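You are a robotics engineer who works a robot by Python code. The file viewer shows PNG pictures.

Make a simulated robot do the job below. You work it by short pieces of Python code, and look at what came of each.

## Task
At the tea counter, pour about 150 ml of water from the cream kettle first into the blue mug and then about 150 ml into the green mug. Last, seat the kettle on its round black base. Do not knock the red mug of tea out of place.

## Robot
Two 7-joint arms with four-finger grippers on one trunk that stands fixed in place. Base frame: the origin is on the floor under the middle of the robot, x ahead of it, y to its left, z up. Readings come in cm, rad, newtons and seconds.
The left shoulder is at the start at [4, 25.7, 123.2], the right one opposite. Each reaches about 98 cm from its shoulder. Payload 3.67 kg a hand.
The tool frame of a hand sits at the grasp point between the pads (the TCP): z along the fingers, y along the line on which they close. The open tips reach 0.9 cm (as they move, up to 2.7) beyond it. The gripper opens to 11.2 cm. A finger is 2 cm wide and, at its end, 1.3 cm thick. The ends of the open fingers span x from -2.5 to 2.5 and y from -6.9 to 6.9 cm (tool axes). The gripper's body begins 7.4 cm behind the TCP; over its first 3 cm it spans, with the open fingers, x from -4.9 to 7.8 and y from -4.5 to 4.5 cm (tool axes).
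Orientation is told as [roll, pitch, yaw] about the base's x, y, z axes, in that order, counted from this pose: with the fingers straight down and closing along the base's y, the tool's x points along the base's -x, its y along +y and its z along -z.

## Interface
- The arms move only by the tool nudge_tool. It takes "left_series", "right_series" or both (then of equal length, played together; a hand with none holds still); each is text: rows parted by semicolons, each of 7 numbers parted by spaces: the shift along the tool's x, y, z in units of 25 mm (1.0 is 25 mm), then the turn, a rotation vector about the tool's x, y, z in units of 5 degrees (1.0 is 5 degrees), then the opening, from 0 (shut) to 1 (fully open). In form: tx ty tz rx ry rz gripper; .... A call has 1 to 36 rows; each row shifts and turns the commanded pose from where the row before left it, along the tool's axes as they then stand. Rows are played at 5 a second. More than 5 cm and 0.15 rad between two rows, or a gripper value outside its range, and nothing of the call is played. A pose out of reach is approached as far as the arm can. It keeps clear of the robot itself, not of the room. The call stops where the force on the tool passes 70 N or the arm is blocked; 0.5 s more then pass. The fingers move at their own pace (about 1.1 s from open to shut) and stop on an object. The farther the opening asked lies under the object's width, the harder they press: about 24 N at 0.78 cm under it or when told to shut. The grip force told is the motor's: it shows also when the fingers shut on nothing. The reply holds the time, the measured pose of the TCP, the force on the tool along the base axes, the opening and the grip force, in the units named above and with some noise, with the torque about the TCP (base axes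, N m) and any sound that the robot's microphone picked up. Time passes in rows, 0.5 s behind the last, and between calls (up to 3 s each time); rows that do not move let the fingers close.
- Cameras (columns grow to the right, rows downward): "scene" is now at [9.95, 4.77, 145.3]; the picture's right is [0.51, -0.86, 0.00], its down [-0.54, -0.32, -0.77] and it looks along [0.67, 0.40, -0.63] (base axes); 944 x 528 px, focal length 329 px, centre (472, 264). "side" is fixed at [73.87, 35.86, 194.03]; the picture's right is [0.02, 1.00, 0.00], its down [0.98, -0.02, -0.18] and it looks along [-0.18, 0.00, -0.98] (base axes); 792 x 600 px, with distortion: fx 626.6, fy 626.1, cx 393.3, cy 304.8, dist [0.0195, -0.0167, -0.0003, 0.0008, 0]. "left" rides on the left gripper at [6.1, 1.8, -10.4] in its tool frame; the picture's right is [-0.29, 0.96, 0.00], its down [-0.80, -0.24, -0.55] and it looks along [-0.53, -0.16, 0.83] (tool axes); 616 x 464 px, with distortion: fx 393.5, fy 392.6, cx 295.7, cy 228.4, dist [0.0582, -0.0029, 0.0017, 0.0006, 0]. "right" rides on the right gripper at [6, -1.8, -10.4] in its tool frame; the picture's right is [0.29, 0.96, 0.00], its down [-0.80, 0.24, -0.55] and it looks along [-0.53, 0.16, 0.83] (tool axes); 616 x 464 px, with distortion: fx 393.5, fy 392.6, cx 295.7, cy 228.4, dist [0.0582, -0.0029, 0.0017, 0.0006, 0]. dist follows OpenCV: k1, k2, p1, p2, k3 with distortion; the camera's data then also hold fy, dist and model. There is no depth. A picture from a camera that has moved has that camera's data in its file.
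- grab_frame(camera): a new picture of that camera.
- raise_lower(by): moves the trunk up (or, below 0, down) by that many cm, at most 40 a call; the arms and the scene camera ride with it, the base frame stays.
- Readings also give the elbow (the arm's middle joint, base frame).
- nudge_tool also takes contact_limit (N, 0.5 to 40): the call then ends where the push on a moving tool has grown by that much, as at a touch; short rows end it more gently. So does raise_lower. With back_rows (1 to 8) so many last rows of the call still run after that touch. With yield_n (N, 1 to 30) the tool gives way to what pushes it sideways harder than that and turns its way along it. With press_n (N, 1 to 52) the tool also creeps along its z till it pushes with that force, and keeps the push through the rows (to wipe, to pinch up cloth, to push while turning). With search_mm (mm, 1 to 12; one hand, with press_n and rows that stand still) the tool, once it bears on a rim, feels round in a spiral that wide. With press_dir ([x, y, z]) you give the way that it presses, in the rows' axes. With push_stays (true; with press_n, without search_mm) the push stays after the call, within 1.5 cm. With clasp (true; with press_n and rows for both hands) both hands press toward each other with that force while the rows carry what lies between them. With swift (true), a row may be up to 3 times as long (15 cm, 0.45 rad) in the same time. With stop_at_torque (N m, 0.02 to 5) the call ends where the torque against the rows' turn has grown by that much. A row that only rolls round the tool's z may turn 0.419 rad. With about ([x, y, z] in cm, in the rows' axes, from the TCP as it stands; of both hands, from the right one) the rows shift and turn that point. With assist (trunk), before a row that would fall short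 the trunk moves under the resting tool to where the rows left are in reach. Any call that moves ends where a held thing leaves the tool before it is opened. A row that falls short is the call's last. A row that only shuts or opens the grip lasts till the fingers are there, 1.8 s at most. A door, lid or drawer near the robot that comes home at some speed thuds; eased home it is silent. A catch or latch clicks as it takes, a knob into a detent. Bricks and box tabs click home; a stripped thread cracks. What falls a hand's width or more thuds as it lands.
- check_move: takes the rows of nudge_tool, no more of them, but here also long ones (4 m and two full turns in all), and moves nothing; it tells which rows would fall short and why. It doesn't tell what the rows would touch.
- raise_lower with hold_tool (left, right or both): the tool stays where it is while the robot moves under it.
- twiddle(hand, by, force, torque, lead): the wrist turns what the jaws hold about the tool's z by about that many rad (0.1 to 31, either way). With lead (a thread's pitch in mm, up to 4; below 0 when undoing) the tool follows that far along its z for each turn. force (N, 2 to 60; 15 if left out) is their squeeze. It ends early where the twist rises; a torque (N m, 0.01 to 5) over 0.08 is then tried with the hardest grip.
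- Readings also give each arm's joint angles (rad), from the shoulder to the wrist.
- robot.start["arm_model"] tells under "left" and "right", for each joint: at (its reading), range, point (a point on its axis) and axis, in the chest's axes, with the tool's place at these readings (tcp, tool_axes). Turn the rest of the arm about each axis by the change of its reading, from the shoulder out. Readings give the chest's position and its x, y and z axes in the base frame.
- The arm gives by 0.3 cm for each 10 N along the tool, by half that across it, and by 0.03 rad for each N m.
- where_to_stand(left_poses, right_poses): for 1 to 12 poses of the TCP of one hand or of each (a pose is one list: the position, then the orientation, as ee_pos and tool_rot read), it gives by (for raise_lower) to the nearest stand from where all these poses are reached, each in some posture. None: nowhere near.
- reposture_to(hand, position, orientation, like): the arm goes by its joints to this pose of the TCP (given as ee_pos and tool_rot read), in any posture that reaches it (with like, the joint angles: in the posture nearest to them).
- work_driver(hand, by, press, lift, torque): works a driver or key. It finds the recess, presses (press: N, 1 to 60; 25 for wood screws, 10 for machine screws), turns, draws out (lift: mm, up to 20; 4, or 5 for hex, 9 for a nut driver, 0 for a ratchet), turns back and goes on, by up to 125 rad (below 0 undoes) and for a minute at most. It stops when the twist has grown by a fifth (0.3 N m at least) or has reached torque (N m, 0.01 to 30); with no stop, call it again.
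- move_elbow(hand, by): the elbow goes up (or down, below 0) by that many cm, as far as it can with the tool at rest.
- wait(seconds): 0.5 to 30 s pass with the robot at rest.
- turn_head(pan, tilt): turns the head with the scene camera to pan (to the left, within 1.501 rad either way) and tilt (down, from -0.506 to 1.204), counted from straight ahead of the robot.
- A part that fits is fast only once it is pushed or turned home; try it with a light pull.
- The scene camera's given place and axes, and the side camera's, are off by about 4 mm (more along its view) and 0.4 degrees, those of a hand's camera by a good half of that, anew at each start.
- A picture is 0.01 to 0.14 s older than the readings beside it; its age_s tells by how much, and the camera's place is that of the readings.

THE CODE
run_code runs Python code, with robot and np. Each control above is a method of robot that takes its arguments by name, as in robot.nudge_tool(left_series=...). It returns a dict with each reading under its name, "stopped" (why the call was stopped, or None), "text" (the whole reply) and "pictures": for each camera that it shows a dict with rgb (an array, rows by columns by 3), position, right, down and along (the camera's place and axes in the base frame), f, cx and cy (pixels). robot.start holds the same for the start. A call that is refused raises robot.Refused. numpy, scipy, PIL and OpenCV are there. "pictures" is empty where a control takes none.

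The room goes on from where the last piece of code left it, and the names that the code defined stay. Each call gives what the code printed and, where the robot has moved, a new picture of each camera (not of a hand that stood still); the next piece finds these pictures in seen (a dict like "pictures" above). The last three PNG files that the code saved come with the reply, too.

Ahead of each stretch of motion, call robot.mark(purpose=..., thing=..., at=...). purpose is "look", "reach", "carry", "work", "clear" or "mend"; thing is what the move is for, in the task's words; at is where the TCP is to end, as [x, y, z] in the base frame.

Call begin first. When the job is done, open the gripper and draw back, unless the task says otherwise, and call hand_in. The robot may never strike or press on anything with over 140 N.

Request:
begin()

```text
The code runs in /workdir/runs/start0.
t: 0.0
left_ee_pos: [33.29, 48.41, 124.66]
left_tool_rot: [-0.001, 0.002, -0.001]
left_wrist_force: [-0.2, -0.9, -0.1]
left_torque: [0.03, -0.01, 0.05]
left_opening: 11.19
left_grasp_force: 0.0
left_joint angles: [0.883, 1.95, -0.38, 2.087, 2.063, -1.892, 0.365]
left_elbow: [-3.42, 58.58, 133.27]
right_ee_pos: [50.19, 8.01, 119.52]
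right_tool_rot: [0.0, 0.001, -0.002]
right_wrist_force: [1.2, 0.0, 0.6]
right_torque: [0.01, -0.05, -0.01]
right_opening: 11.21
right_grasp_force: 0.0
right_joint angles: [1.747, 0.182, -1.326, 1.494, -1.414, 1.854, -1.784]
right_elbow: [38.4, -28.88, 130.05]
trunk travel left (down, up): [-35.3, 16.1]
chest position: [0.34, 0.36, 123.04]
chest axes: [[1.0, 0.0, -0.0035], [0.0, 1.0, -0.0023], [0.0035, 0.0023, 1.0]]
head pan, tilt: [0.538, 0.681]
at 0 s; pictures: scene, right, left, side
```

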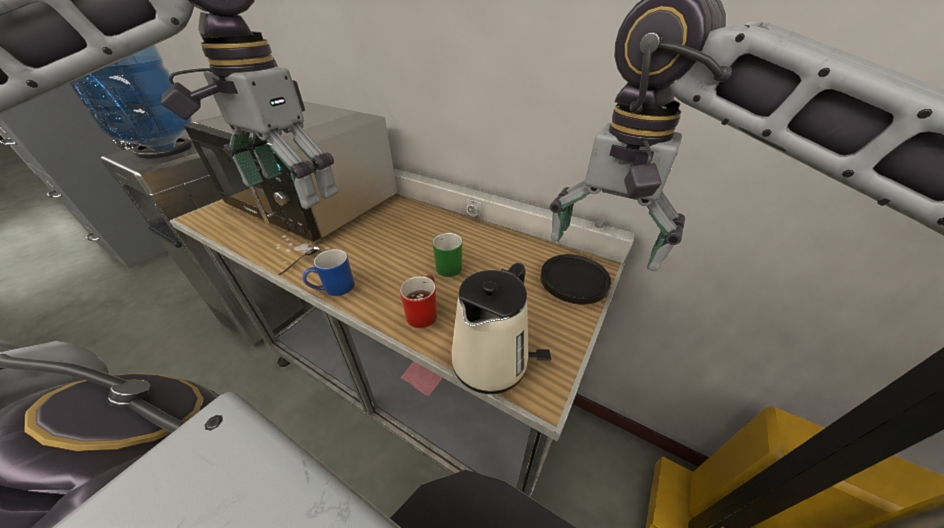

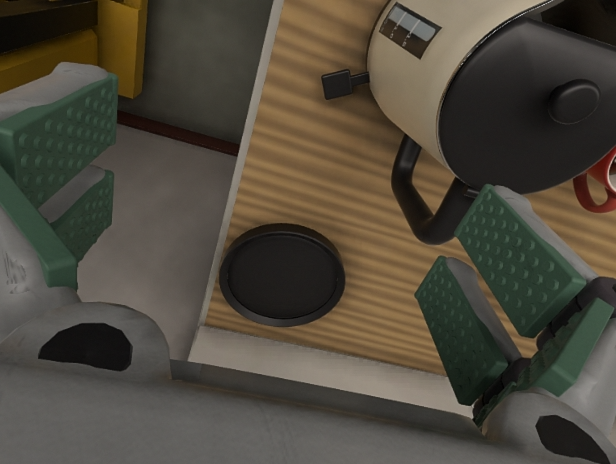

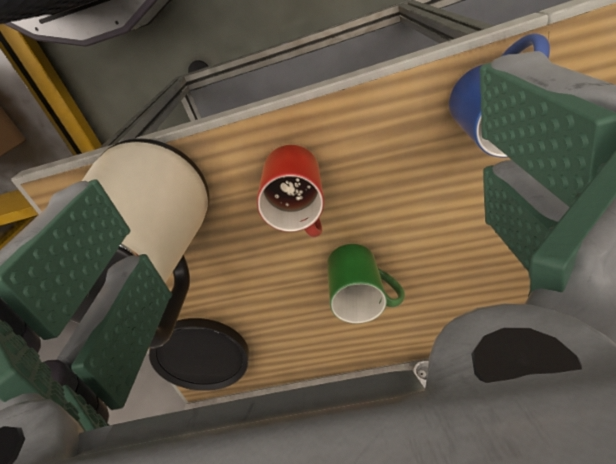

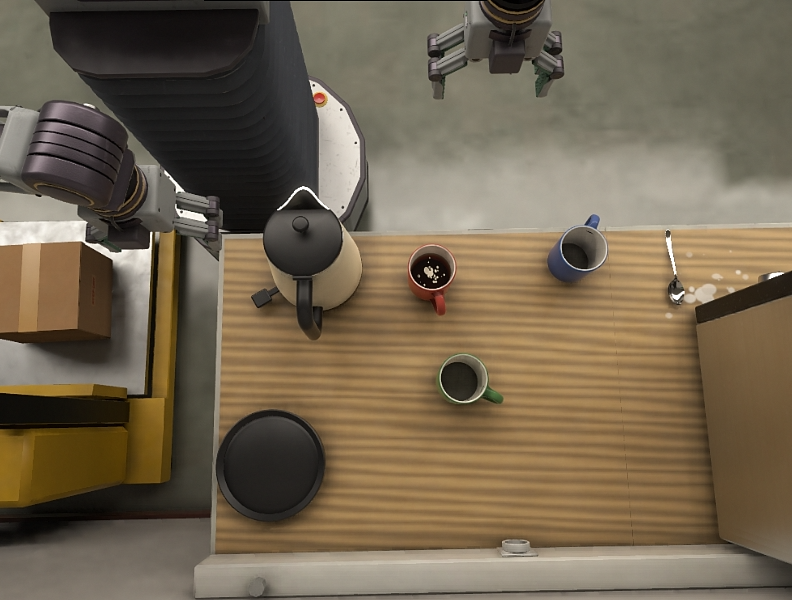

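```python
from PIL import Image
import cv2, json
S=robot.start
print(S.keys())
for k,v in S['pictures'].items():
    print(k,{a:(b if a!='rgb' else b.shape) for a,b in v.items()})
print(S['arm_model'])
def crop(p,box,sc,name):
    im=Image.fromarray(np.asarray(p['rgb']).astype(np.uint8)).crop(box)
    im=im.resize((int(im.width*sc),int(im.height*sc)),Image.LANCZOS); im.save(name)
P0=S['pictures']
crop(P0['side'],(220,160,420,360),5,'a.png')
crop(P0['scene'],(420,230,620,410),5,'b.png')
crop(P0['right'],(300,0,616,280),3.5,'c.png')
```

```text
dict_keys(['stopped', 'text', 't', 'left_ee_pos', 'left_tool_rot', 'left_wrist_force', 'left_torque', 'left_opening', 'left_grasp_force', 'left_joint angles', 'left_elbow', 'right_ee_pos', 'right_tool_rot', 'right_wrist_force', 'right_torque', 'right_opening', 'right_grasp_force', 'right_joint angles', 'right_elbow', 'trunk travel left (down, up)', 'chest position', 'chest axes', 'head pan, tilt', 'pictures', 'arm_model'])
scene {'position': array([  9.95,   4.77, 145.3 ]), 'right': array([ 5.121e-01, -8.590e-01,  1.000e-04]), 'down': array([-0.5432, -0.3239, -0.7746]), 'along': array([ 0.6654,  0.3966, -0.6324]), 'f': 329.0, 'cx': 472.0, 'cy': 264.0, 'age_s': 0.106, 'rgb': (528, 944, 3)}
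right {'position': array([ 44.01,   6.3 , 129.91]), 'right': array([-2.856e-01,  9.584e-01,  2.000e-04]), 'down': array([0.7983, 0.2377, 0.5533]), 'along': array([ 0.5302,  0.1582, -0.833 ]), 'f': 393.5, 'cx': 295.7, 'cy': 228.4, 'fy': 392.6, 'dist': array([ 0.0582, -0.0029,  0.0017,  0.0006,  0.    ]), 'model': 'radial', 'age_s': 0.089, 'rgb': (464, 616, 3)}
left {'position': array([ 27.24,  50.27, 135.15]), 'right': array([ 0.2882,  0.9575, -0.0012]), 'down': array([ 0.7979, -0.2395,  0.5532]), 'along': array([ 0.5294, -0.1605, -0.8331]), 'f': 393.5, 'cx': 295.7, 'cy': 228.4, 'fy': 392.6, 'dist': array([ 0.0582, -0.0029,  0.0017,  0.0006,  0.    ]), 'model': 'radial', 'age_s': 0.076, 'rgb': (464, 616, 3)}
side {'position': array([ 73.87,  35.86, 194.03]), 'right': array([0.0202, 0.9998, 0.    ]), 'down': array([ 0.9833, -0.0199, -0.181 ]), 'along': array([-0.181 ,  0.0037, -0.9835]), 'f': 626.6, 'cx': 393.3, 'cy': 304.8, 'fy': 626.1, 'dist': array([ 0.0195, -0.0167, -0.0003,  0.0008,  0.    ]), 'model': 'radial', 'age_s': 0.084, 'rgb': (600, 792, 3)}
{'left': {'at': [0.88296, 1.94936, -0.38083, 2.08741, 2.06298, -1.89159, 0.36547], 'range': [[-1.15192, 2.96706], [-0.40143, 2.56563], [-2.56563, 2.56563], [0.03491, 2.51327], [-2.86234, 2.86234], [-2.00713, 2.00713], [-3.00197, 3.00197]], 'point': [[3.57, 17.83, 0.15], [3.57, 25.37, 0.16], [0.55, 35.17, 2.65], [-3.74, 58.45, 10.07], [8.13, 56.93, 15.62], [32.16, 47.69, 24.3], [32.19, 47.71, 18.8]], 'axis': [[0.0, -1.0, -0.0023], [0.6321, -0.0018, 0.7749], [0.2864, -0.9286, -0.2358], [0.4334, 0.345, -0.8325], [-0.8844, 0.3402, -0.3194], [-0.3573, -0.934, -0.0054], [-0.006, -0.0035, 1.0]], 'slides': [False, False, False, False, False, False, False], 'tcp': [32.29, 47.77, 2.15], 'tool_axes': [[-1.0, -0.0001, -0.006], [-0.0001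, 1.0, 0.0035], [0.006, 0.0035, -1.0]]}, 'right': {'at': [1.74725, 0.18099, -1.32575, 1.49453, -1.41441, 1.85406, -1.78338], 'range': [[-1.15192, 2.96706], [-0.40143, 2.56563], [-2.56563, 2.56563], [0.03491, 2.51327], [-2.86234, 2.86234], [-2.00713, 2.00713], [-3.00197, 3.00197]], 'point': [[3.57, -18.39, 0.06], [3.57, -25.93, 0.05], [13.77, -27.84, 1.9], [38.0, -29.19, 7.1], [43.66, -18.02, 11.24], [49.14, 7.44, 18.98], [49.18, 7.46, 13.48]], 'axis': [[0.0, -1.0, -0.0023], [0.1791, 0.0022, -0.9838], [0.9678, -0.1804, 0.1757], [-0.2167, -0.2408, 0.9461], [0.2016, 0.9372, 0.2848], [-0.9773, 0.2119, -0.0053], [0.0064, 0.0042, -1.0]], 'slides': [False, False, False, False, False, False, False], 'tcp': [49.28, 7.53, -3.17], 'tool_axes': [[-1.0, 0.001, -0.0064], [0.0009, 1.0, 0.0043], [0.0064, 0.0042, -1.0]]}}
at 0 s; pictures: a.png, b.png, c.png
```

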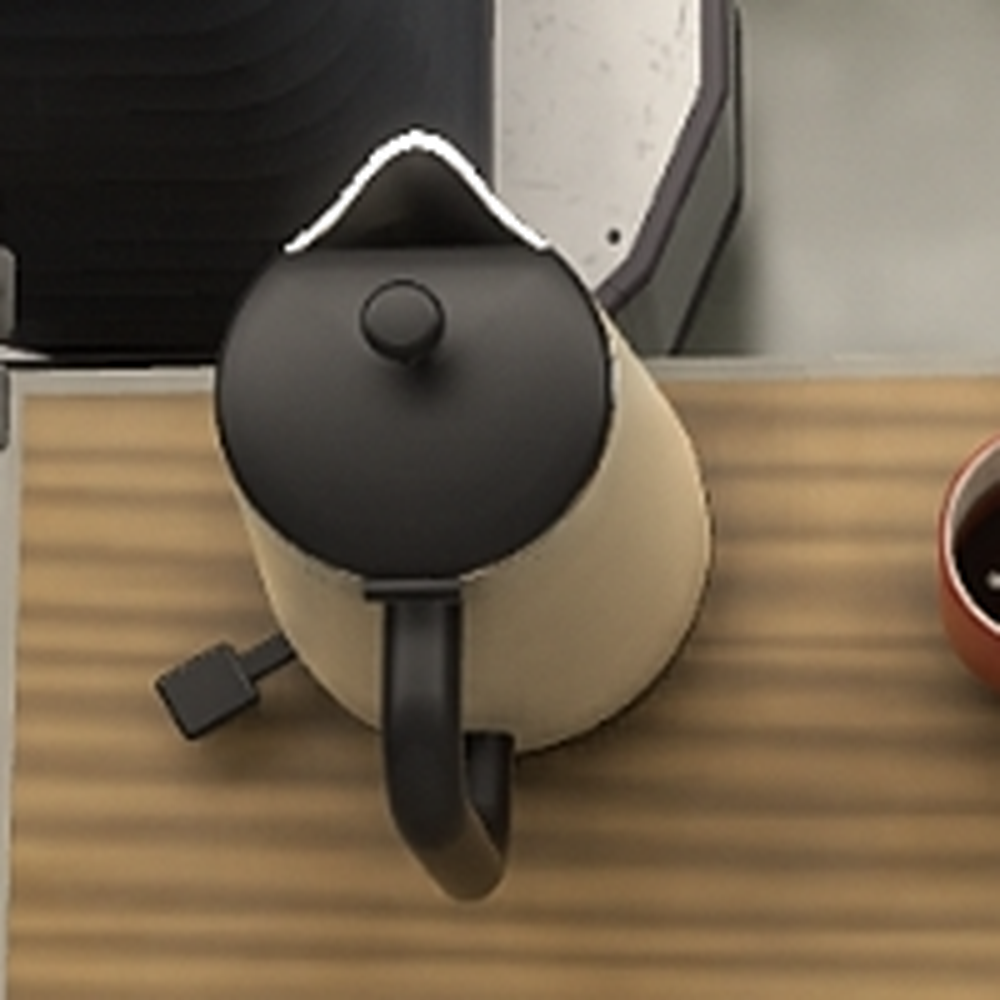

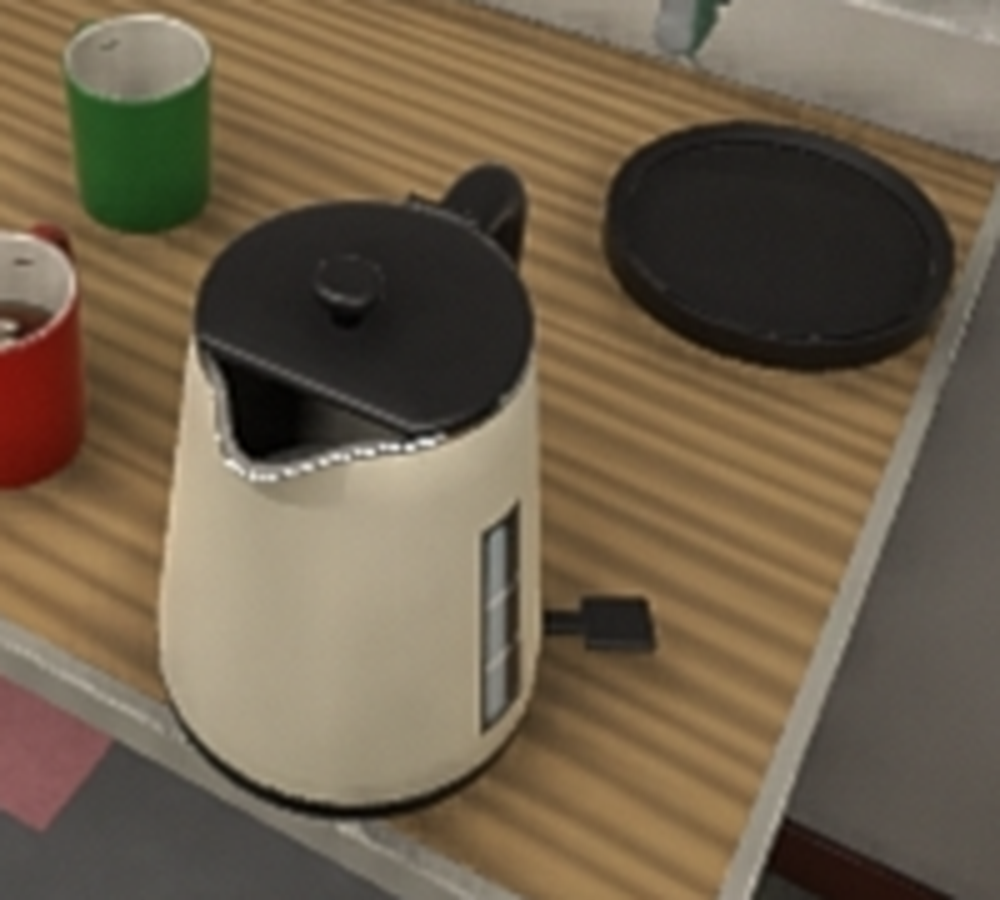

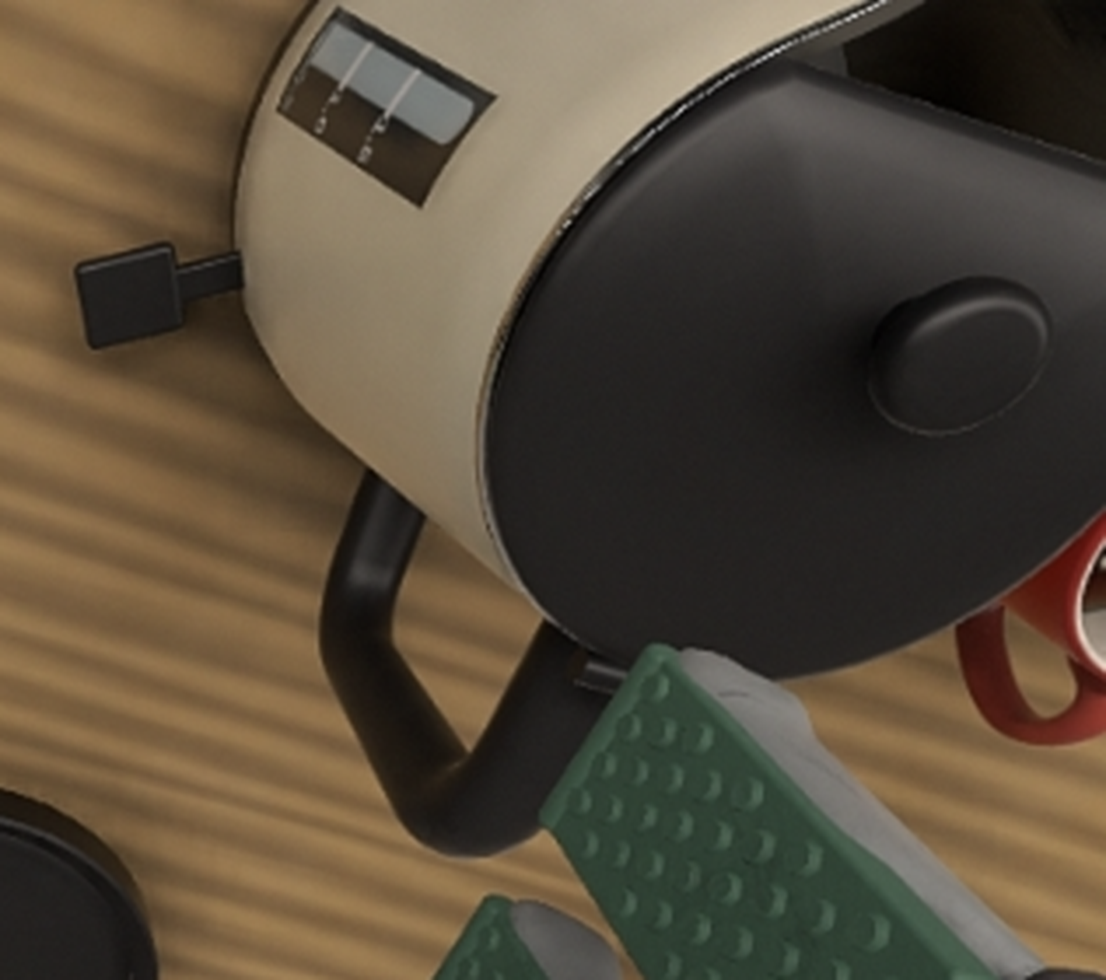

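```python
crop(P0['side'],(390,200,630,420),4.5,'a.png')
crop(P0['scene'],(290,215,490,345),5.5,'b.png')
crop(P0['left'],(130,120,430,400),3.5,'c.png')
```

```text
at 0 s; pictures: a.png, b.png, c.png
```

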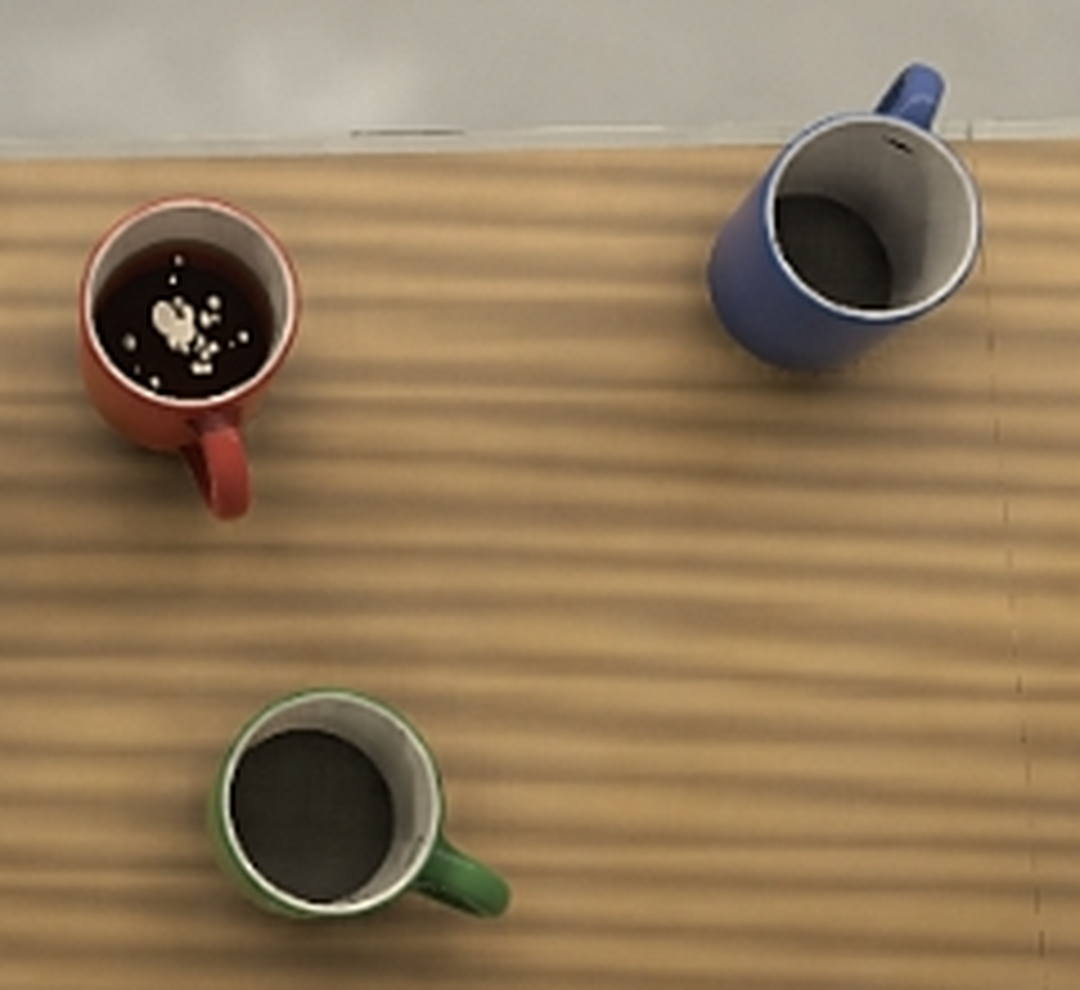

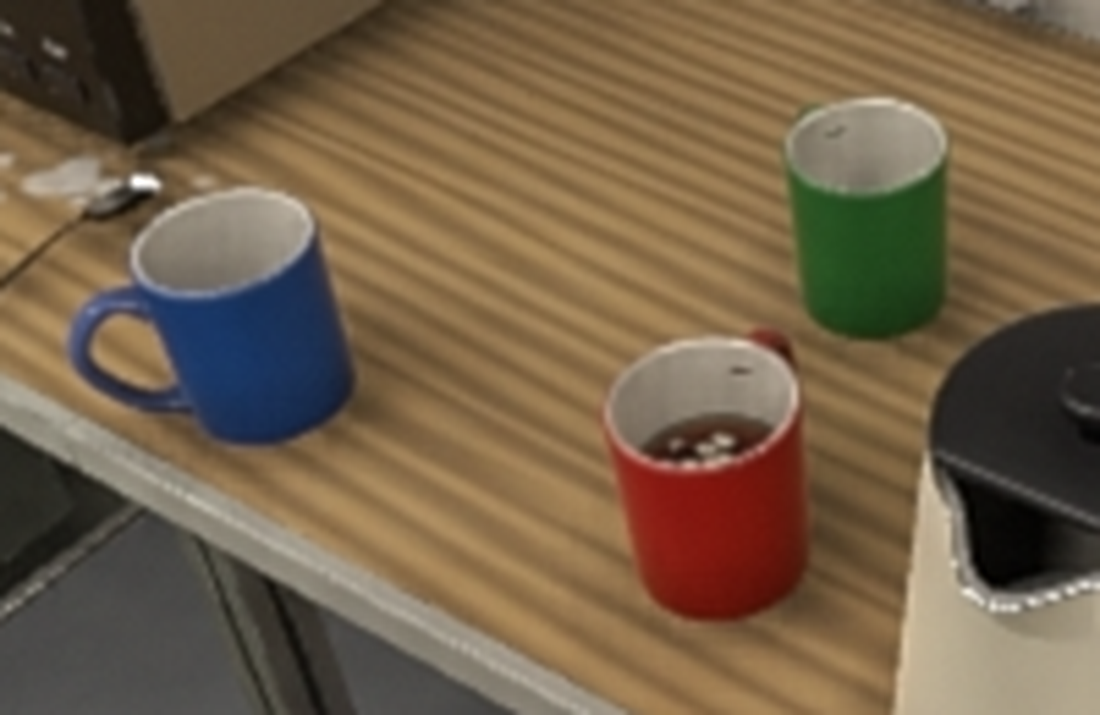

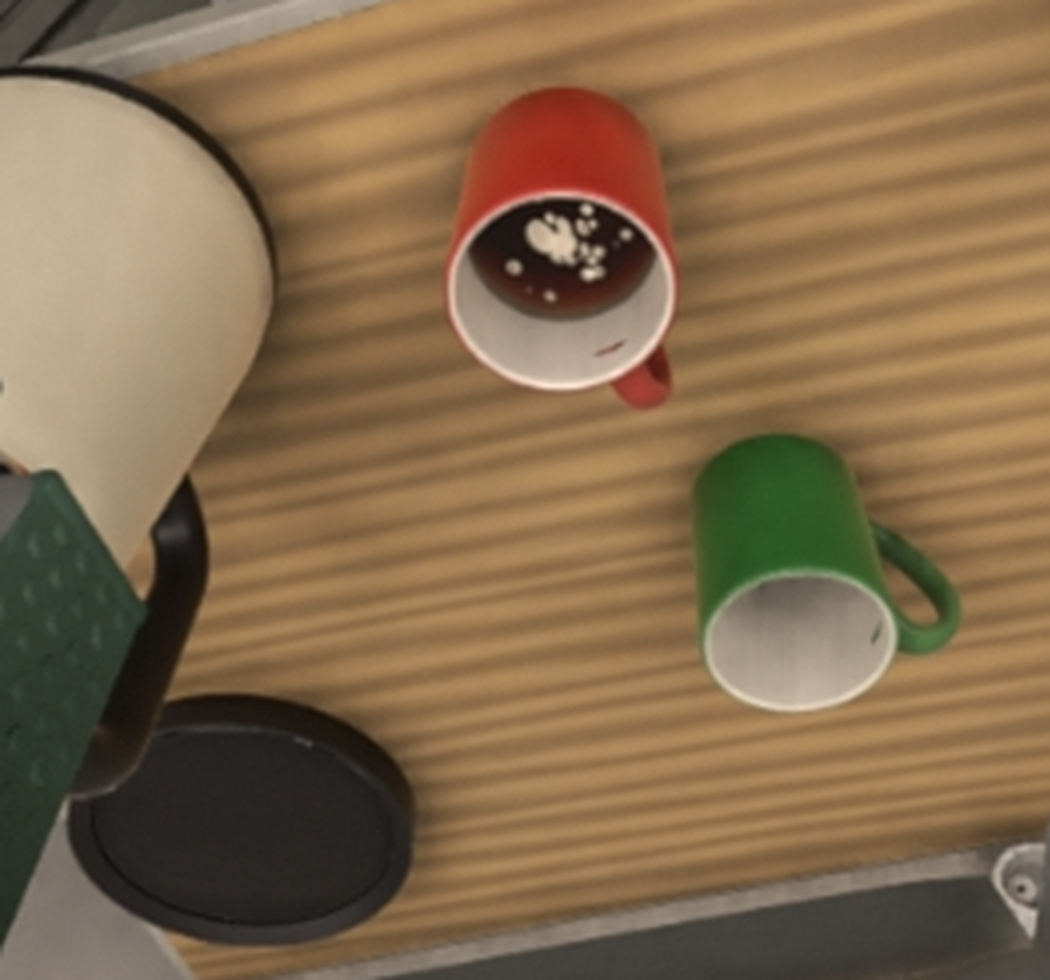

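```python
from scipy.optimize import least_squares
from scipy.spatial.transform import Rotation as Rot
np.set_printoptions(precision=3,suppress=True,linewidth=160)
def K_of(p):
    return np.array([[p['f'],0,p['cx']],[0,p.get('fy',p['f']),p['cy']],[0,0,1.]]), np.array(p.get('dist',np.zeros(5)),float)
def Rc(p): return np.array([p['right'],p['down'],p['along']],float)
def ray(p,uv):
    K,d=K_of(p); n=cv2.undistortPoints(np.array(uv,float).reshape(-1,1,2),K,d).reshape(-1,2)
    v=np.c_[n,np.ones(len(n))]@Rc(p); v/=np.linalg.norm(v,axis=1)[:,None]
    return v if np.ndim(uv)>1 else v[0]
def proj(p,X):
    K,d=K_of(p); X2=np.atleast_2d(np.array(X,float)); c=(X2-np.array(p['position']))@Rc(p).T
    uv,_=cv2.projectPoints(c,np.zeros(3),np.zeros(3),K,d); uv=uv.reshape(-1,2)
    return uv if np.ndim(X)>1 else uv[0]
def tri(obs):
    A=np.zeros((3,3));b=np.zeros(3)
    for p,uv in obs:
        v=ray(p,uv);M=np.eye(3)-np.outer(v,v);A+=M;b+=M@np.array(p['position'])
    X=np.linalg.solve(A,b)
    return X,[np.round(proj(p,X)-np.array(uv),1) for p,uv in obs]
def onz(p,uv,z):
    v=ray(p,uv);o=np.array(p['position']); 
    return o+v*((z-o[2])/v[...,2])[...,None] if np.ndim(uv)>1 else o+v*(z-o[2])/v[2]
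def C(x0,y0,sc,x,y): return (x0+x/sc-0.5,y0+y/sc-0.5)
sd,sc_,L0,R0=P0['side'],P0['scene'],P0['left'],P0['right']
print('green rim',tri([(sd,C(390,200,4.5,331,803)),(sc_,C(290,215,5.5,867,146)),(L0,C(130,120,3.5,799,640))]))
print('red rim',tri([(sd,C(390,200,4.5,190,303)),(sc_,C(290,215,5.5,703,404)),(L0,C(130,120,3.5,562,291))]))
print('blue rim',tri([(sd,C(390,200,4.5,873,216)),(sc_,C(290,215,5.5,224,242))]))
print('knob',tri([(sd,C(220,160,5,402,318)),(sc_,C(420,230,5,350,278)),(R0,C(300,0,3.5,965,357))]))
print('spout',tri([(sd,C(220,160,5,417,136)),(sc_,C(420,230,5,252,474))]))
print('lever',tri([(sd,C(220,160,5,205,690)),(sc_,C(420,230,5,618,620)),(R0,C(300,0,3.5,128,297))]))
print('base',tri([(sd,(270.5,465)),(sc_,C(420,230,5,778,233)),(R0,(282,277)),(L0,C(130,120,3.5,238,832))]))
print('corner',tri([(sd,(222,233)),(sc_,(558,432)),(L0,(12,179))]))
print('hinge',tri([(sd,C(220,160,5,415,594)),(sc_,C(420,230,5,442,210))]))
```

```text
green rim (array([67.624, 47.045, 94.766]), [array([0.4, 0.4]), array([-0.8,  0.8]), array([-0.9,  1.7])])
red rim (array([49.463, 42.709, 94.637]), [array([0.6, 0.3]), array([-0.7,  0.7]), array([-1. ,  1.7])])
blue rim (array([46.774, 67.418, 95.034]), [array([ 0. , -0.1]), array([ 0., -0.])])
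knob (array([ 45.893,  22.877, 107.78 ]), [array([-1.1,  0.5]), array([-0.4,  0.9]), array([3.3, 2.3])])
spout (array([ 39.272,  22.852, 104.829]), [array([-1.1,  0.6]), array([-1.2, -0.1])])
lever (array([52.61 , 13.223, 87.894]), [array([-0.9,  0.1]), array([-0.6,  0.2]), array([0.3, 0.8])])
base (array([80.666, 15.078, 86.671]), [array([-1.3, -0.7]), array([-1.1,  1.6]), array([-0.6,  2.8]), array([0.7, 0.7])])
corner (array([40.146,  5.447, 85.121]), [array([-1.1,  0.6]), array([-2.2,  0.9]), array([-0.3,  1.6])])
hinge (array([ 53.428,  23.012, 105.386]), [array([-0.7,  0.3]), array([-0.6, -0. ])])
at 0 s; pictures: none, as the robot has not moved
```

```python
def circ(c,r,n=60):
    a=np.linspace(0,2*np.pi,n); return np.c_[c[0]+r*np.cos(a),c[1]+r*np.sin(a),np.full(n,c[2])]
def fitc(P):
    A=np.c_[2*P[:,:2],np.ones(len(P))];s=np.linalg.lstsq(A,(P[:,:2]**2).sum(1),rcond=None)[0]
    r=np.sqrt(s[2]+s[0]**2+s[1]**2);return s[:2],r,np.round(np.linalg.norm(P[:,:2]-s[:2],axis=1)-r,2)
lid_s=[C(220,160,5,*q) for q in [(216,400),(235,310),(240,480),(300,550),(520,545),(580,480),(612,390),(595,305)]]
lid_c=[C(420,230,5,*q) for q in [(197,315),(215,265),(270,218),(350,201),(490,240),(525,285),(534,330),(520,375),(475,417)]]
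lid_r=[C(300,0,3.5,*q) for q in [(484,450),(500,350),(545,260),(620,165),(700,100),(500,540),(545,610),(830,676),(920,645),(1010,590),(1100,520)]]
for z in [104.5,105,105.5,106]:
    print(z,[fitc(onz(p,q,z))[:2] for p,q in [(sd,lid_s),(sc_,lid_c),(R0,lid_r)]])
bot_s=[C(220,160,5,*q) for q in [(714,550),(702,615),(665,680),(610,725),(540,755)]]
bot_c=[C(420,230,5,*q) for q in [(185,745),(225,780),(280,805),(350,815),(420,803),(470,775),(505,738)]]
bot_l=[C(130,120,3.5,*q) for q in [(30,64),(100,72),(170,105),(230,160),(268,230),(277,285)]]
bot_r=[C(300,0,3.5,*q) for q in [(310,5),(265,70),(240,140),(231,215)]]
for z in [85,85.5,86]:
    PP=np.vstack([onz(p,q,z) for p,q in [(sd,bot_s),(sc_,bot_c),(L0,bot_l),(R0,bot_r)]])
    print(z,fitc(PP))
# handle on plane y=23
def ony(p,uv,y):
    v=ray(p,uv);o=np.array(p['position']); return o+v*(y-o[1])/v[1]
for q in [(398,490),(360,590),(358,640),(400,730),(440,800),(480,800),(530,730),(580,650)]:
    print('R',q,ony(R0,C(300,0,3.5,*q),22.9))
for q in [(423,610),(423,760),(430,820),(468,870),(490,800),(490,740)]:
    print('S',q,ony(sd,C(220,160,5,*q),23.1))
crop(P0['side'],(195,390,345,540),6,'a.png')
crop(P0['right'],(200,205,365,345),6,'b.png')
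im=np.asarray(P0['right']['rgb']).astype(float); im=255*(im/255)**0.55
crop({'rgb':im},(370,110,510,260),7,'c.png')
```

```text
104.5 [(array([46.832, 22.902]), np.float64(5.857314363115559)), (array([48.125, 23.224]), np.float64(6.009753002823847)), (array([47.159, 23.32 ]), np.float64(6.145414735586163))]
105 [(array([46.983, 22.974]), np.float64(5.824602901241833)), (array([47.657, 22.998]), np.float64(5.9361040689660305)), (array([47.097, 22.985]), np.float64(6.024489612887161))]
105.5 [(array([47.134, 23.047]), np.float64(5.791891439368064)), (array([47.189, 22.772]), np.float64(5.862455135107597)), (array([47.035, 22.651]), np.float64(5.903564490187708))]
106 [(array([47.285, 23.119]), np.float64(5.759179977494459)), (array([46.722, 22.545]), np.float64(5.788806201249852)), (array([46.973, 22.316]), np.float64(5.782639367488166))]
85 (array([47.174, 23.094]), np.float64(7.6701315559130085), array([ 0.1 ,  0.05, -0.  , -0.12, -0.09,  0.09, -0.11, -0.28, -0.34, -0.26, -0.16,  0.01,  0.3 ,  0.26,  0.08, -0.1 , -0.14,  0.  ,  0.1 ,  0.22,  0.2 ,
        0.15]))
85.5 (array([47.081, 23.105]), np.float64(7.8037495406190125), array([-0.02, -0.01,  0.  , -0.08, -0.04,  0.02, -0.11, -0.23, -0.27, -0.19, -0.13, -0.02,  0.26,  0.27,  0.14, -0.03, -0.1 , -0.03,  0.05,  0.19,  0.18,
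        0.14]))
86 (array([46.985, 23.119]), np.float64(7.939755414601786), array([-0.14, -0.06,  0.01, -0.04,  0.01, -0.05, -0.12, -0.19, -0.2 , -0.13, -0.11, -0.04,  0.21,  0.29,  0.19,  0.04, -0.07, -0.05, -0.  ,  0.16,  0.16,
        0.12]))
R (398, 490) [55.369 22.9   89.023]
R (360, 590) [58.467 22.9   89.842]
R (358, 640) [59.445 22.9   91.458]
R (400, 730) [59.528 22.9   96.798]
R (440, 800) [ 59.368  22.9   100.552]
R (480, 800) [ 58.258  22.9   102.156]
R (530, 730) [ 56.048  22.9   102.434]
R (580, 650) [ 53.885  22.9   102.471]
S (423, 610) [ 53.467  23.1   103.632]
S (423, 760) [ 57.938  23.1   103.46 ]
S (430, 820) [ 59.482  23.1   101.913]
S (468, 870) [59.751 23.1   92.931]
S (490, 800) [56.488 23.1   86.961]
S (490, 740) [54.382 23.1   86.989]
at 0 s; pictures: a.png, b.png, c.png
```

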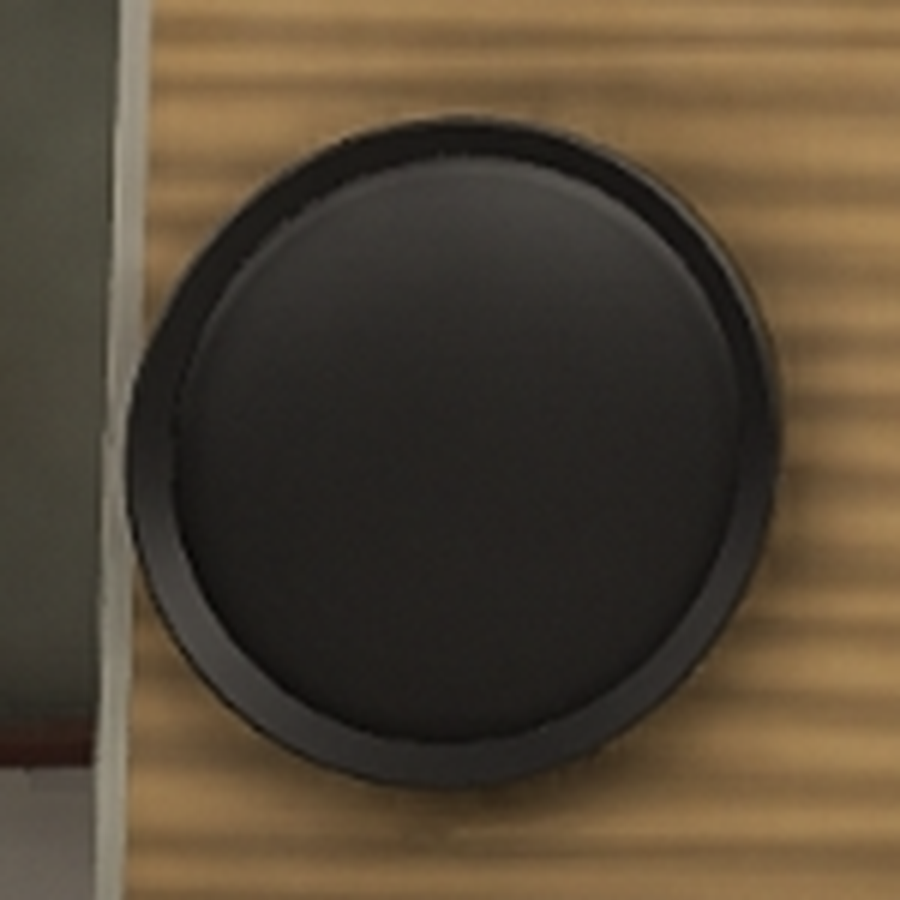

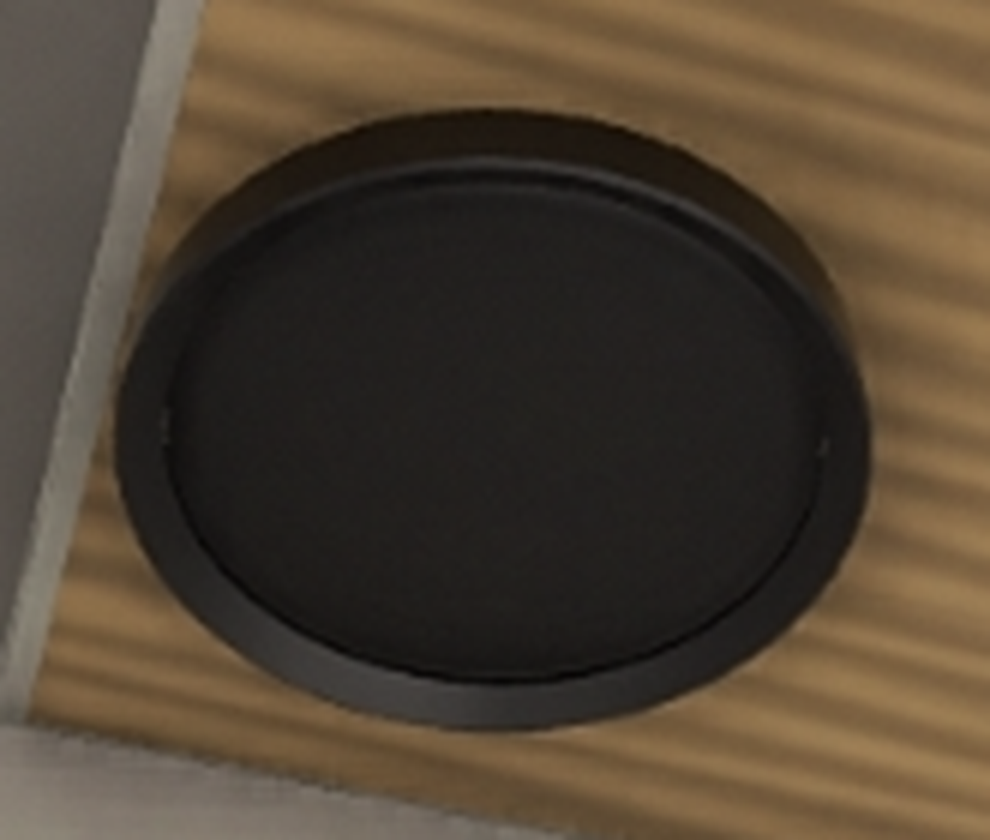

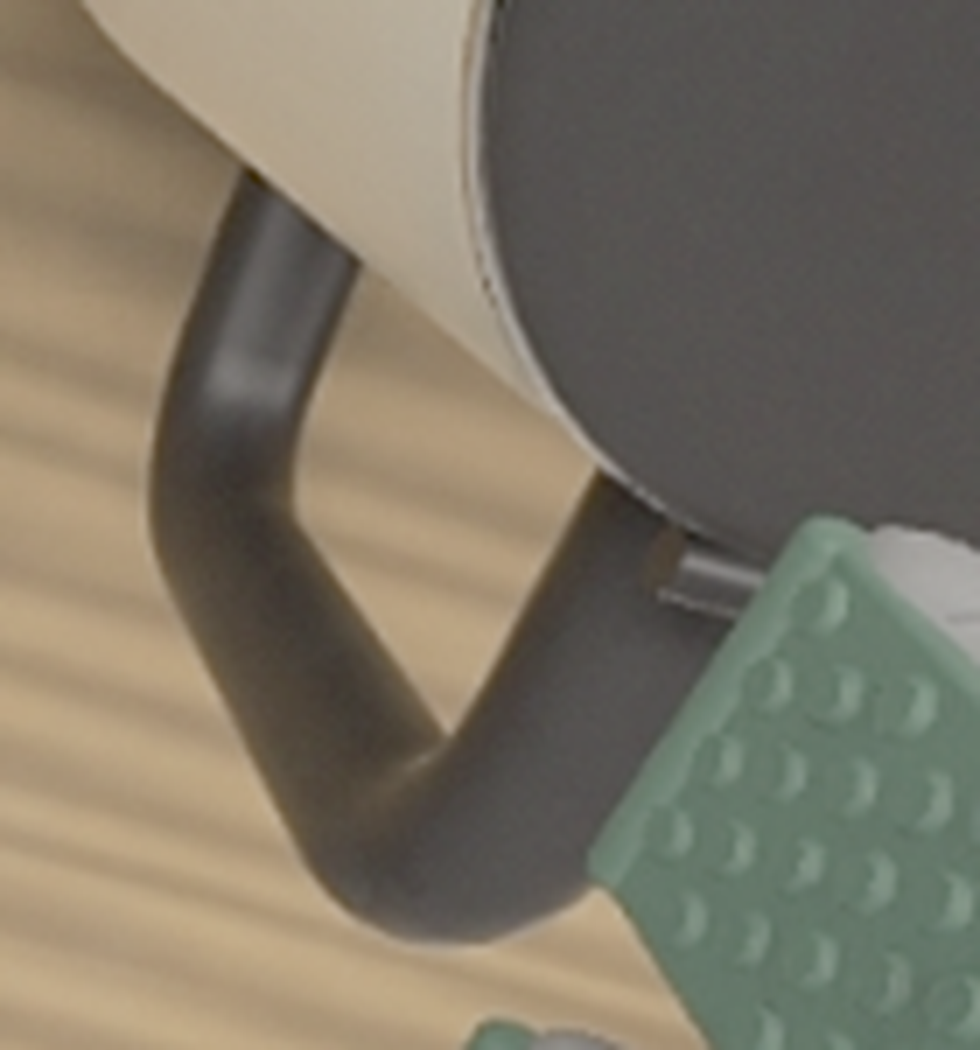

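```python
R_home=np.array([[-1,0,0],[0,1,0],[0,0,-1.]]).T
def Rtool(rpy): return Rot.from_euler('xyz',rpy).as_matrix()@R_home
def rpy_of(R): return Rot.from_matrix(R@R_home.T).as_euler('xyz')
pr=np.array(S['right_ee_pos']);Rr=Rtool(S['right_tool_rot'])
for q in [(487,185),(455,234),(585,288),(530,337),(441,256),(415,294),(505,368),(465,404)]:
    print(q,(ony(R0,q,pr[1]+5.6)-pr)@Rr)
for q in [(116,75),(116,143),(15,135),(33,205),(112,172),(111,222)]:
    print(q,(ony(R0,q,pr[1]-5.6)-pr)@Rr)
print('mw front bottom',tri([(sd,(697,335)),(sc_,(319,238))]))
print('mw back bottom',tri([(sd,(720,540)),(sc_,(397,193))]))
print(onz(sd,(696,307),85.5),onz(sd,(720,540),85.5))
X=ony(sc_,(385,118),90);print('mw top back',X)
print('backsplash',onz(sd,(212,555),85),onz(sd,(720,543),85))
print('bs top',tri([(sd,(195,569)),(sc_,(632,241))]))
print('spoon',onz(sd,(668,231),85.3),onz(sd,(677,303),85.3))
crop(P0['scene'],(500,320,540,385),14,'a.png')
crop(P0['scene'],(530,90,710,280),5,'b.png')
crop(P0['scene'],(150,20,350,220),5,'c.png')
```

```text
(487, 185) [2.409 5.595 0.654]
(455, 234) [0.473 5.599 0.667]
(585, 288) [ 2.494  5.595 -4.112]
(530, 337) [ 0.758  5.599 -3.969]
(441, 256) [-0.503  5.601  0.662]
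(415, 294) [-2.484  5.605  0.762]
(505, 368) [-0.327  5.601 -4.041]
(465, 404) [-2.147  5.604 -3.891]
(116, 75) [ 2.403 -5.605  0.811]
(116, 143) [ 0.338 -5.601  1.003]
(15, 135) [ 2.413 -5.605 -3.73 ]
(33, 205) [ 0.76  -5.602 -3.391]
(112, 172) [-0.546 -5.599  0.774]
(111, 222) [-2.532 -5.595  0.887]
mw front bottom (array([59.608, 89.809, 85.351]), [array([ 4.3, -4. ]), array([3.3, 0.6])])
mw back bottom (array([94.008, 88.411, 86.564]), [array([-0.1,  0. ]), array([-0.1, -0. ])])
[55.367 89.27  85.5  ] [94.195 88.954 85.5  ]
mw top back [ 95.574  90.    113.242]
backsplash [95.043  5.615 85.   ] [94.757 89.144 85.   ]
bs top (array([95.451,  5.145, 93.279]), [array([-1.8,  0.5]), array([-1. ,  0.1])])
spoon [41.377 85.85  85.3  ] [54.552 86.129 85.3  ]
at 0 s; pictures: a.png, b.png, c.png
```

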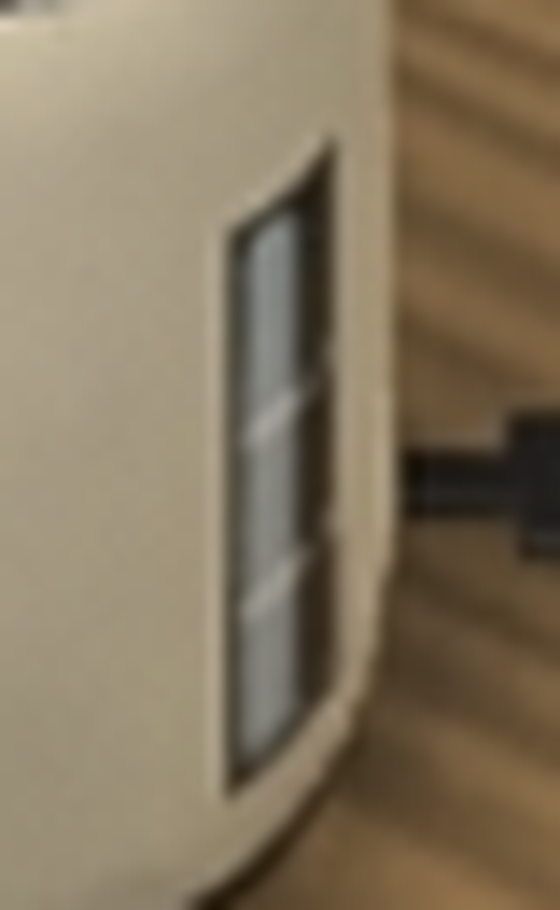

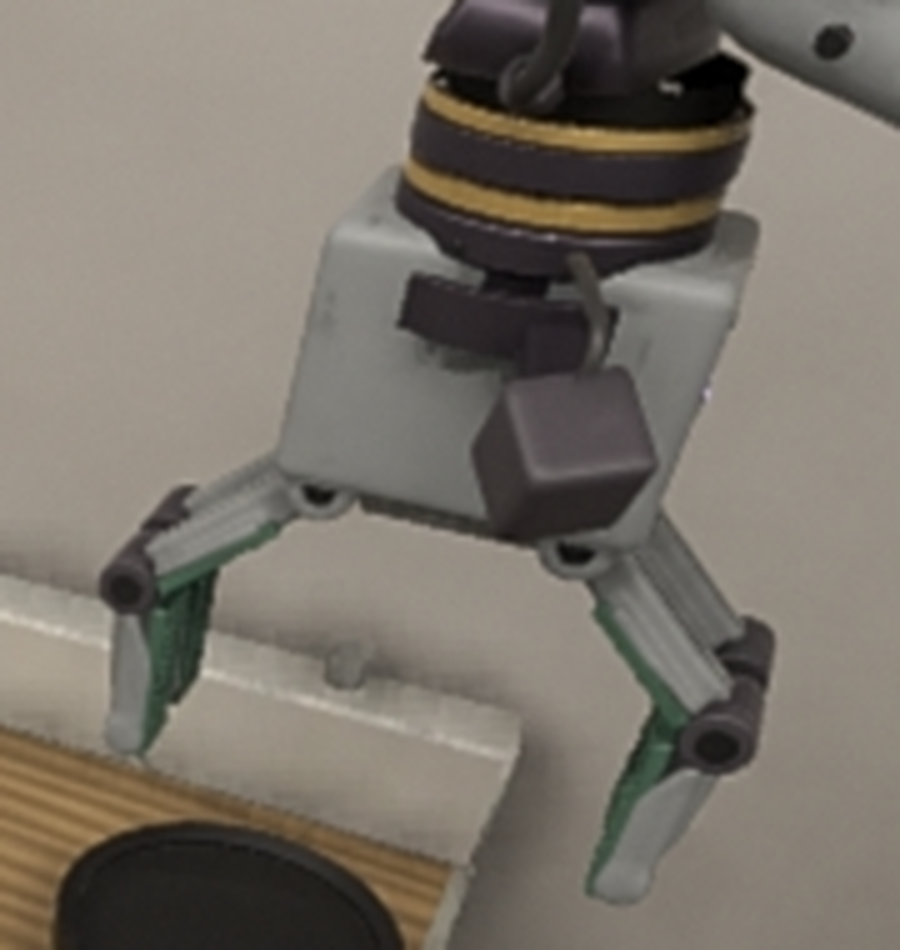

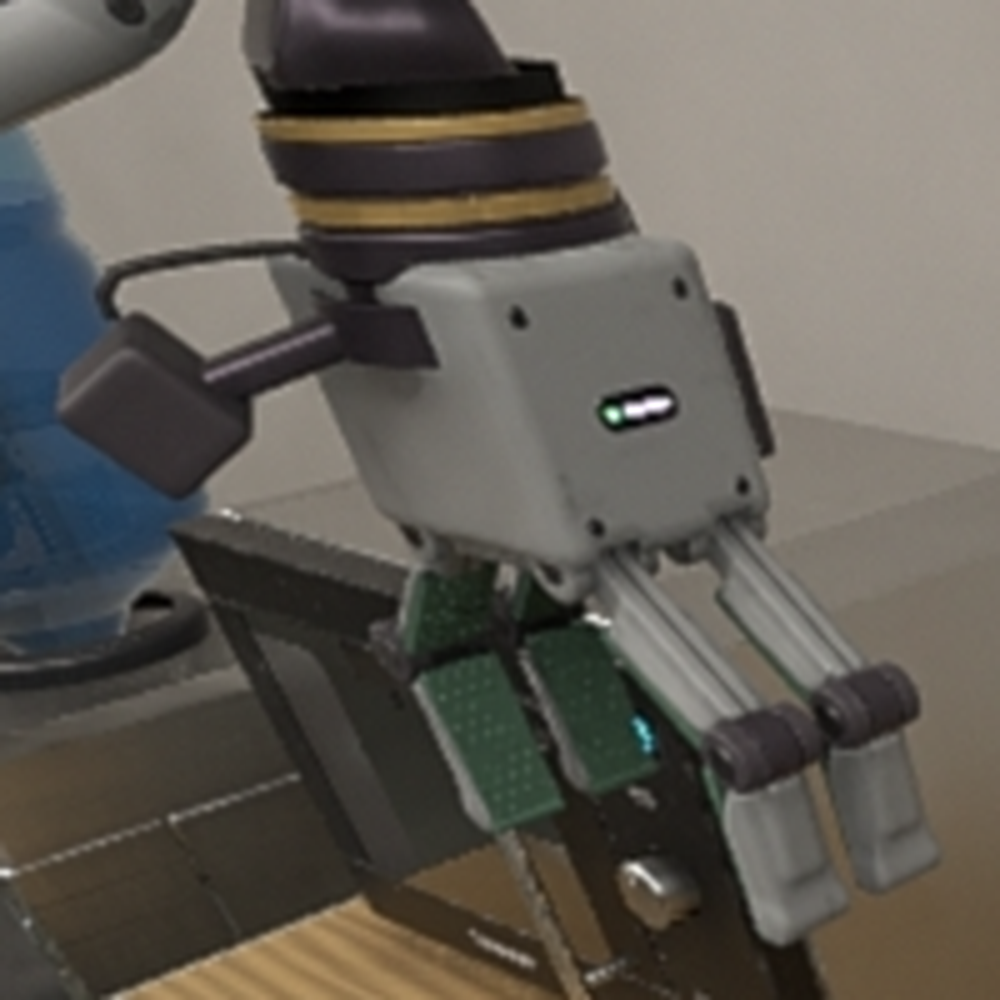

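```python
def T(R,p):
    M=np.eye(4);M[:3,:3]=R;M[:3,3]=p;return M
def Rz(a): return Rot.from_euler('z',a,degrees=True).as_matrix()
def Ry(a): return Rot.from_euler('y',a,degrees=True).as_matrix()
ZT=85.1
K0=T(Rz(180),[47.1,23.0,ZT])
LIP=np.array([7.85,0,19.9])
def grasp_in_k(p,camup,h=11.9):
    c,s=np.cos(np.radians(p)),np.sin(np.radians(p))
    z=np.array([0,c,-s]);x=np.array([0,s,c])*(1 if camup else -1);y=np.cross(z,x)
    return T(np.c_[x,y,z],np.array([-12.4,0,h])-0.2*z)
def Klip(lip,phi,th):
    R=Rz(phi)@Ry(th);return T(R,np.array(lip)-R@LIP)
def Kup(o,phi): return T(Rz(phi),o)
def rows_of(T0,Ts,g):
    out=[];cur=T0
    gs=g if np.ndim(g) else [g]*len(Ts)
    for M,gg in zip(Ts,gs):
        d=np.linalg.inv(cur)@M
        out.append(' '.join('%.4f'%v for v in [*(d[:3,3]/2.5),*(np.degrees(Rot.from_matrix(d[:3,:3]).as_rotvec())/5),gg]));cur=M
    return '; '.join(out)
def pose(r,h='left'): return T(Rtool(r[h+'_tool_rot']),r[h+'_ee_pos'])
TL=pose(S)
BLUE=np.array([46.8,67.4,94.8]);GREEN=np.array([67.6,47.05,94.8]);RED=np.array([49.5,42.7,94.7])
for camup in [True,False]:
  for p in [35]:
    G=grasp_in_k(p,camup)
    Ks=[K0,Kup([47,27,99],185),Kup([42,50,100],240),Kup([40,78,99],300),Klip(BLUE+[0,0,8],300,40),Klip(BLUE+[0,0,3],300,65),Klip(BLUE+[0,0,3],300,90),Klip(BLUE+[0,0,18],300,40),
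        Klip(GREEN+[0,0,18],270,40),Klip(GREEN+[0,0,3],270,65),Klip(GREEN+[0,0,3],270,95),Klip(GREEN+[0,0,18],270,40),Kup([80.7,15.1,99],260),Kup([80.7,15.1,87],260)]
    Ts=[K0@G@T(np.eye(3),[0,0,-9])]+[k@G for k in Ks]
    try:
        r=robot.check_move(left_series=rows_of(TL,Ts,0.4));print(camup,p,r['text'])
    except Exception as e: print(camup,'ERR',e)
```

```text
True 35 left hand would fall short: row 2 (row 2: joint 1, 5 at its end (1 is at the shoulder); short by 7.9 cm and 0.0 rad; another posture of the arm reaches the last pose; with assist the robot looks for a place from which the rows are in reach)
False 35 left hand would fall short: row 7, 8, 9, 10, 11, 12, 13, 14, 15 (row 7: joint 2, 5 at its end (1 is at the shoulder); short by 5.9 cm and 0.454 rad; another posture of the arm reaches the last pose; with assist the robot looks for a place from which the rows are in reach)
at 0 s; pictures: scene, side
```

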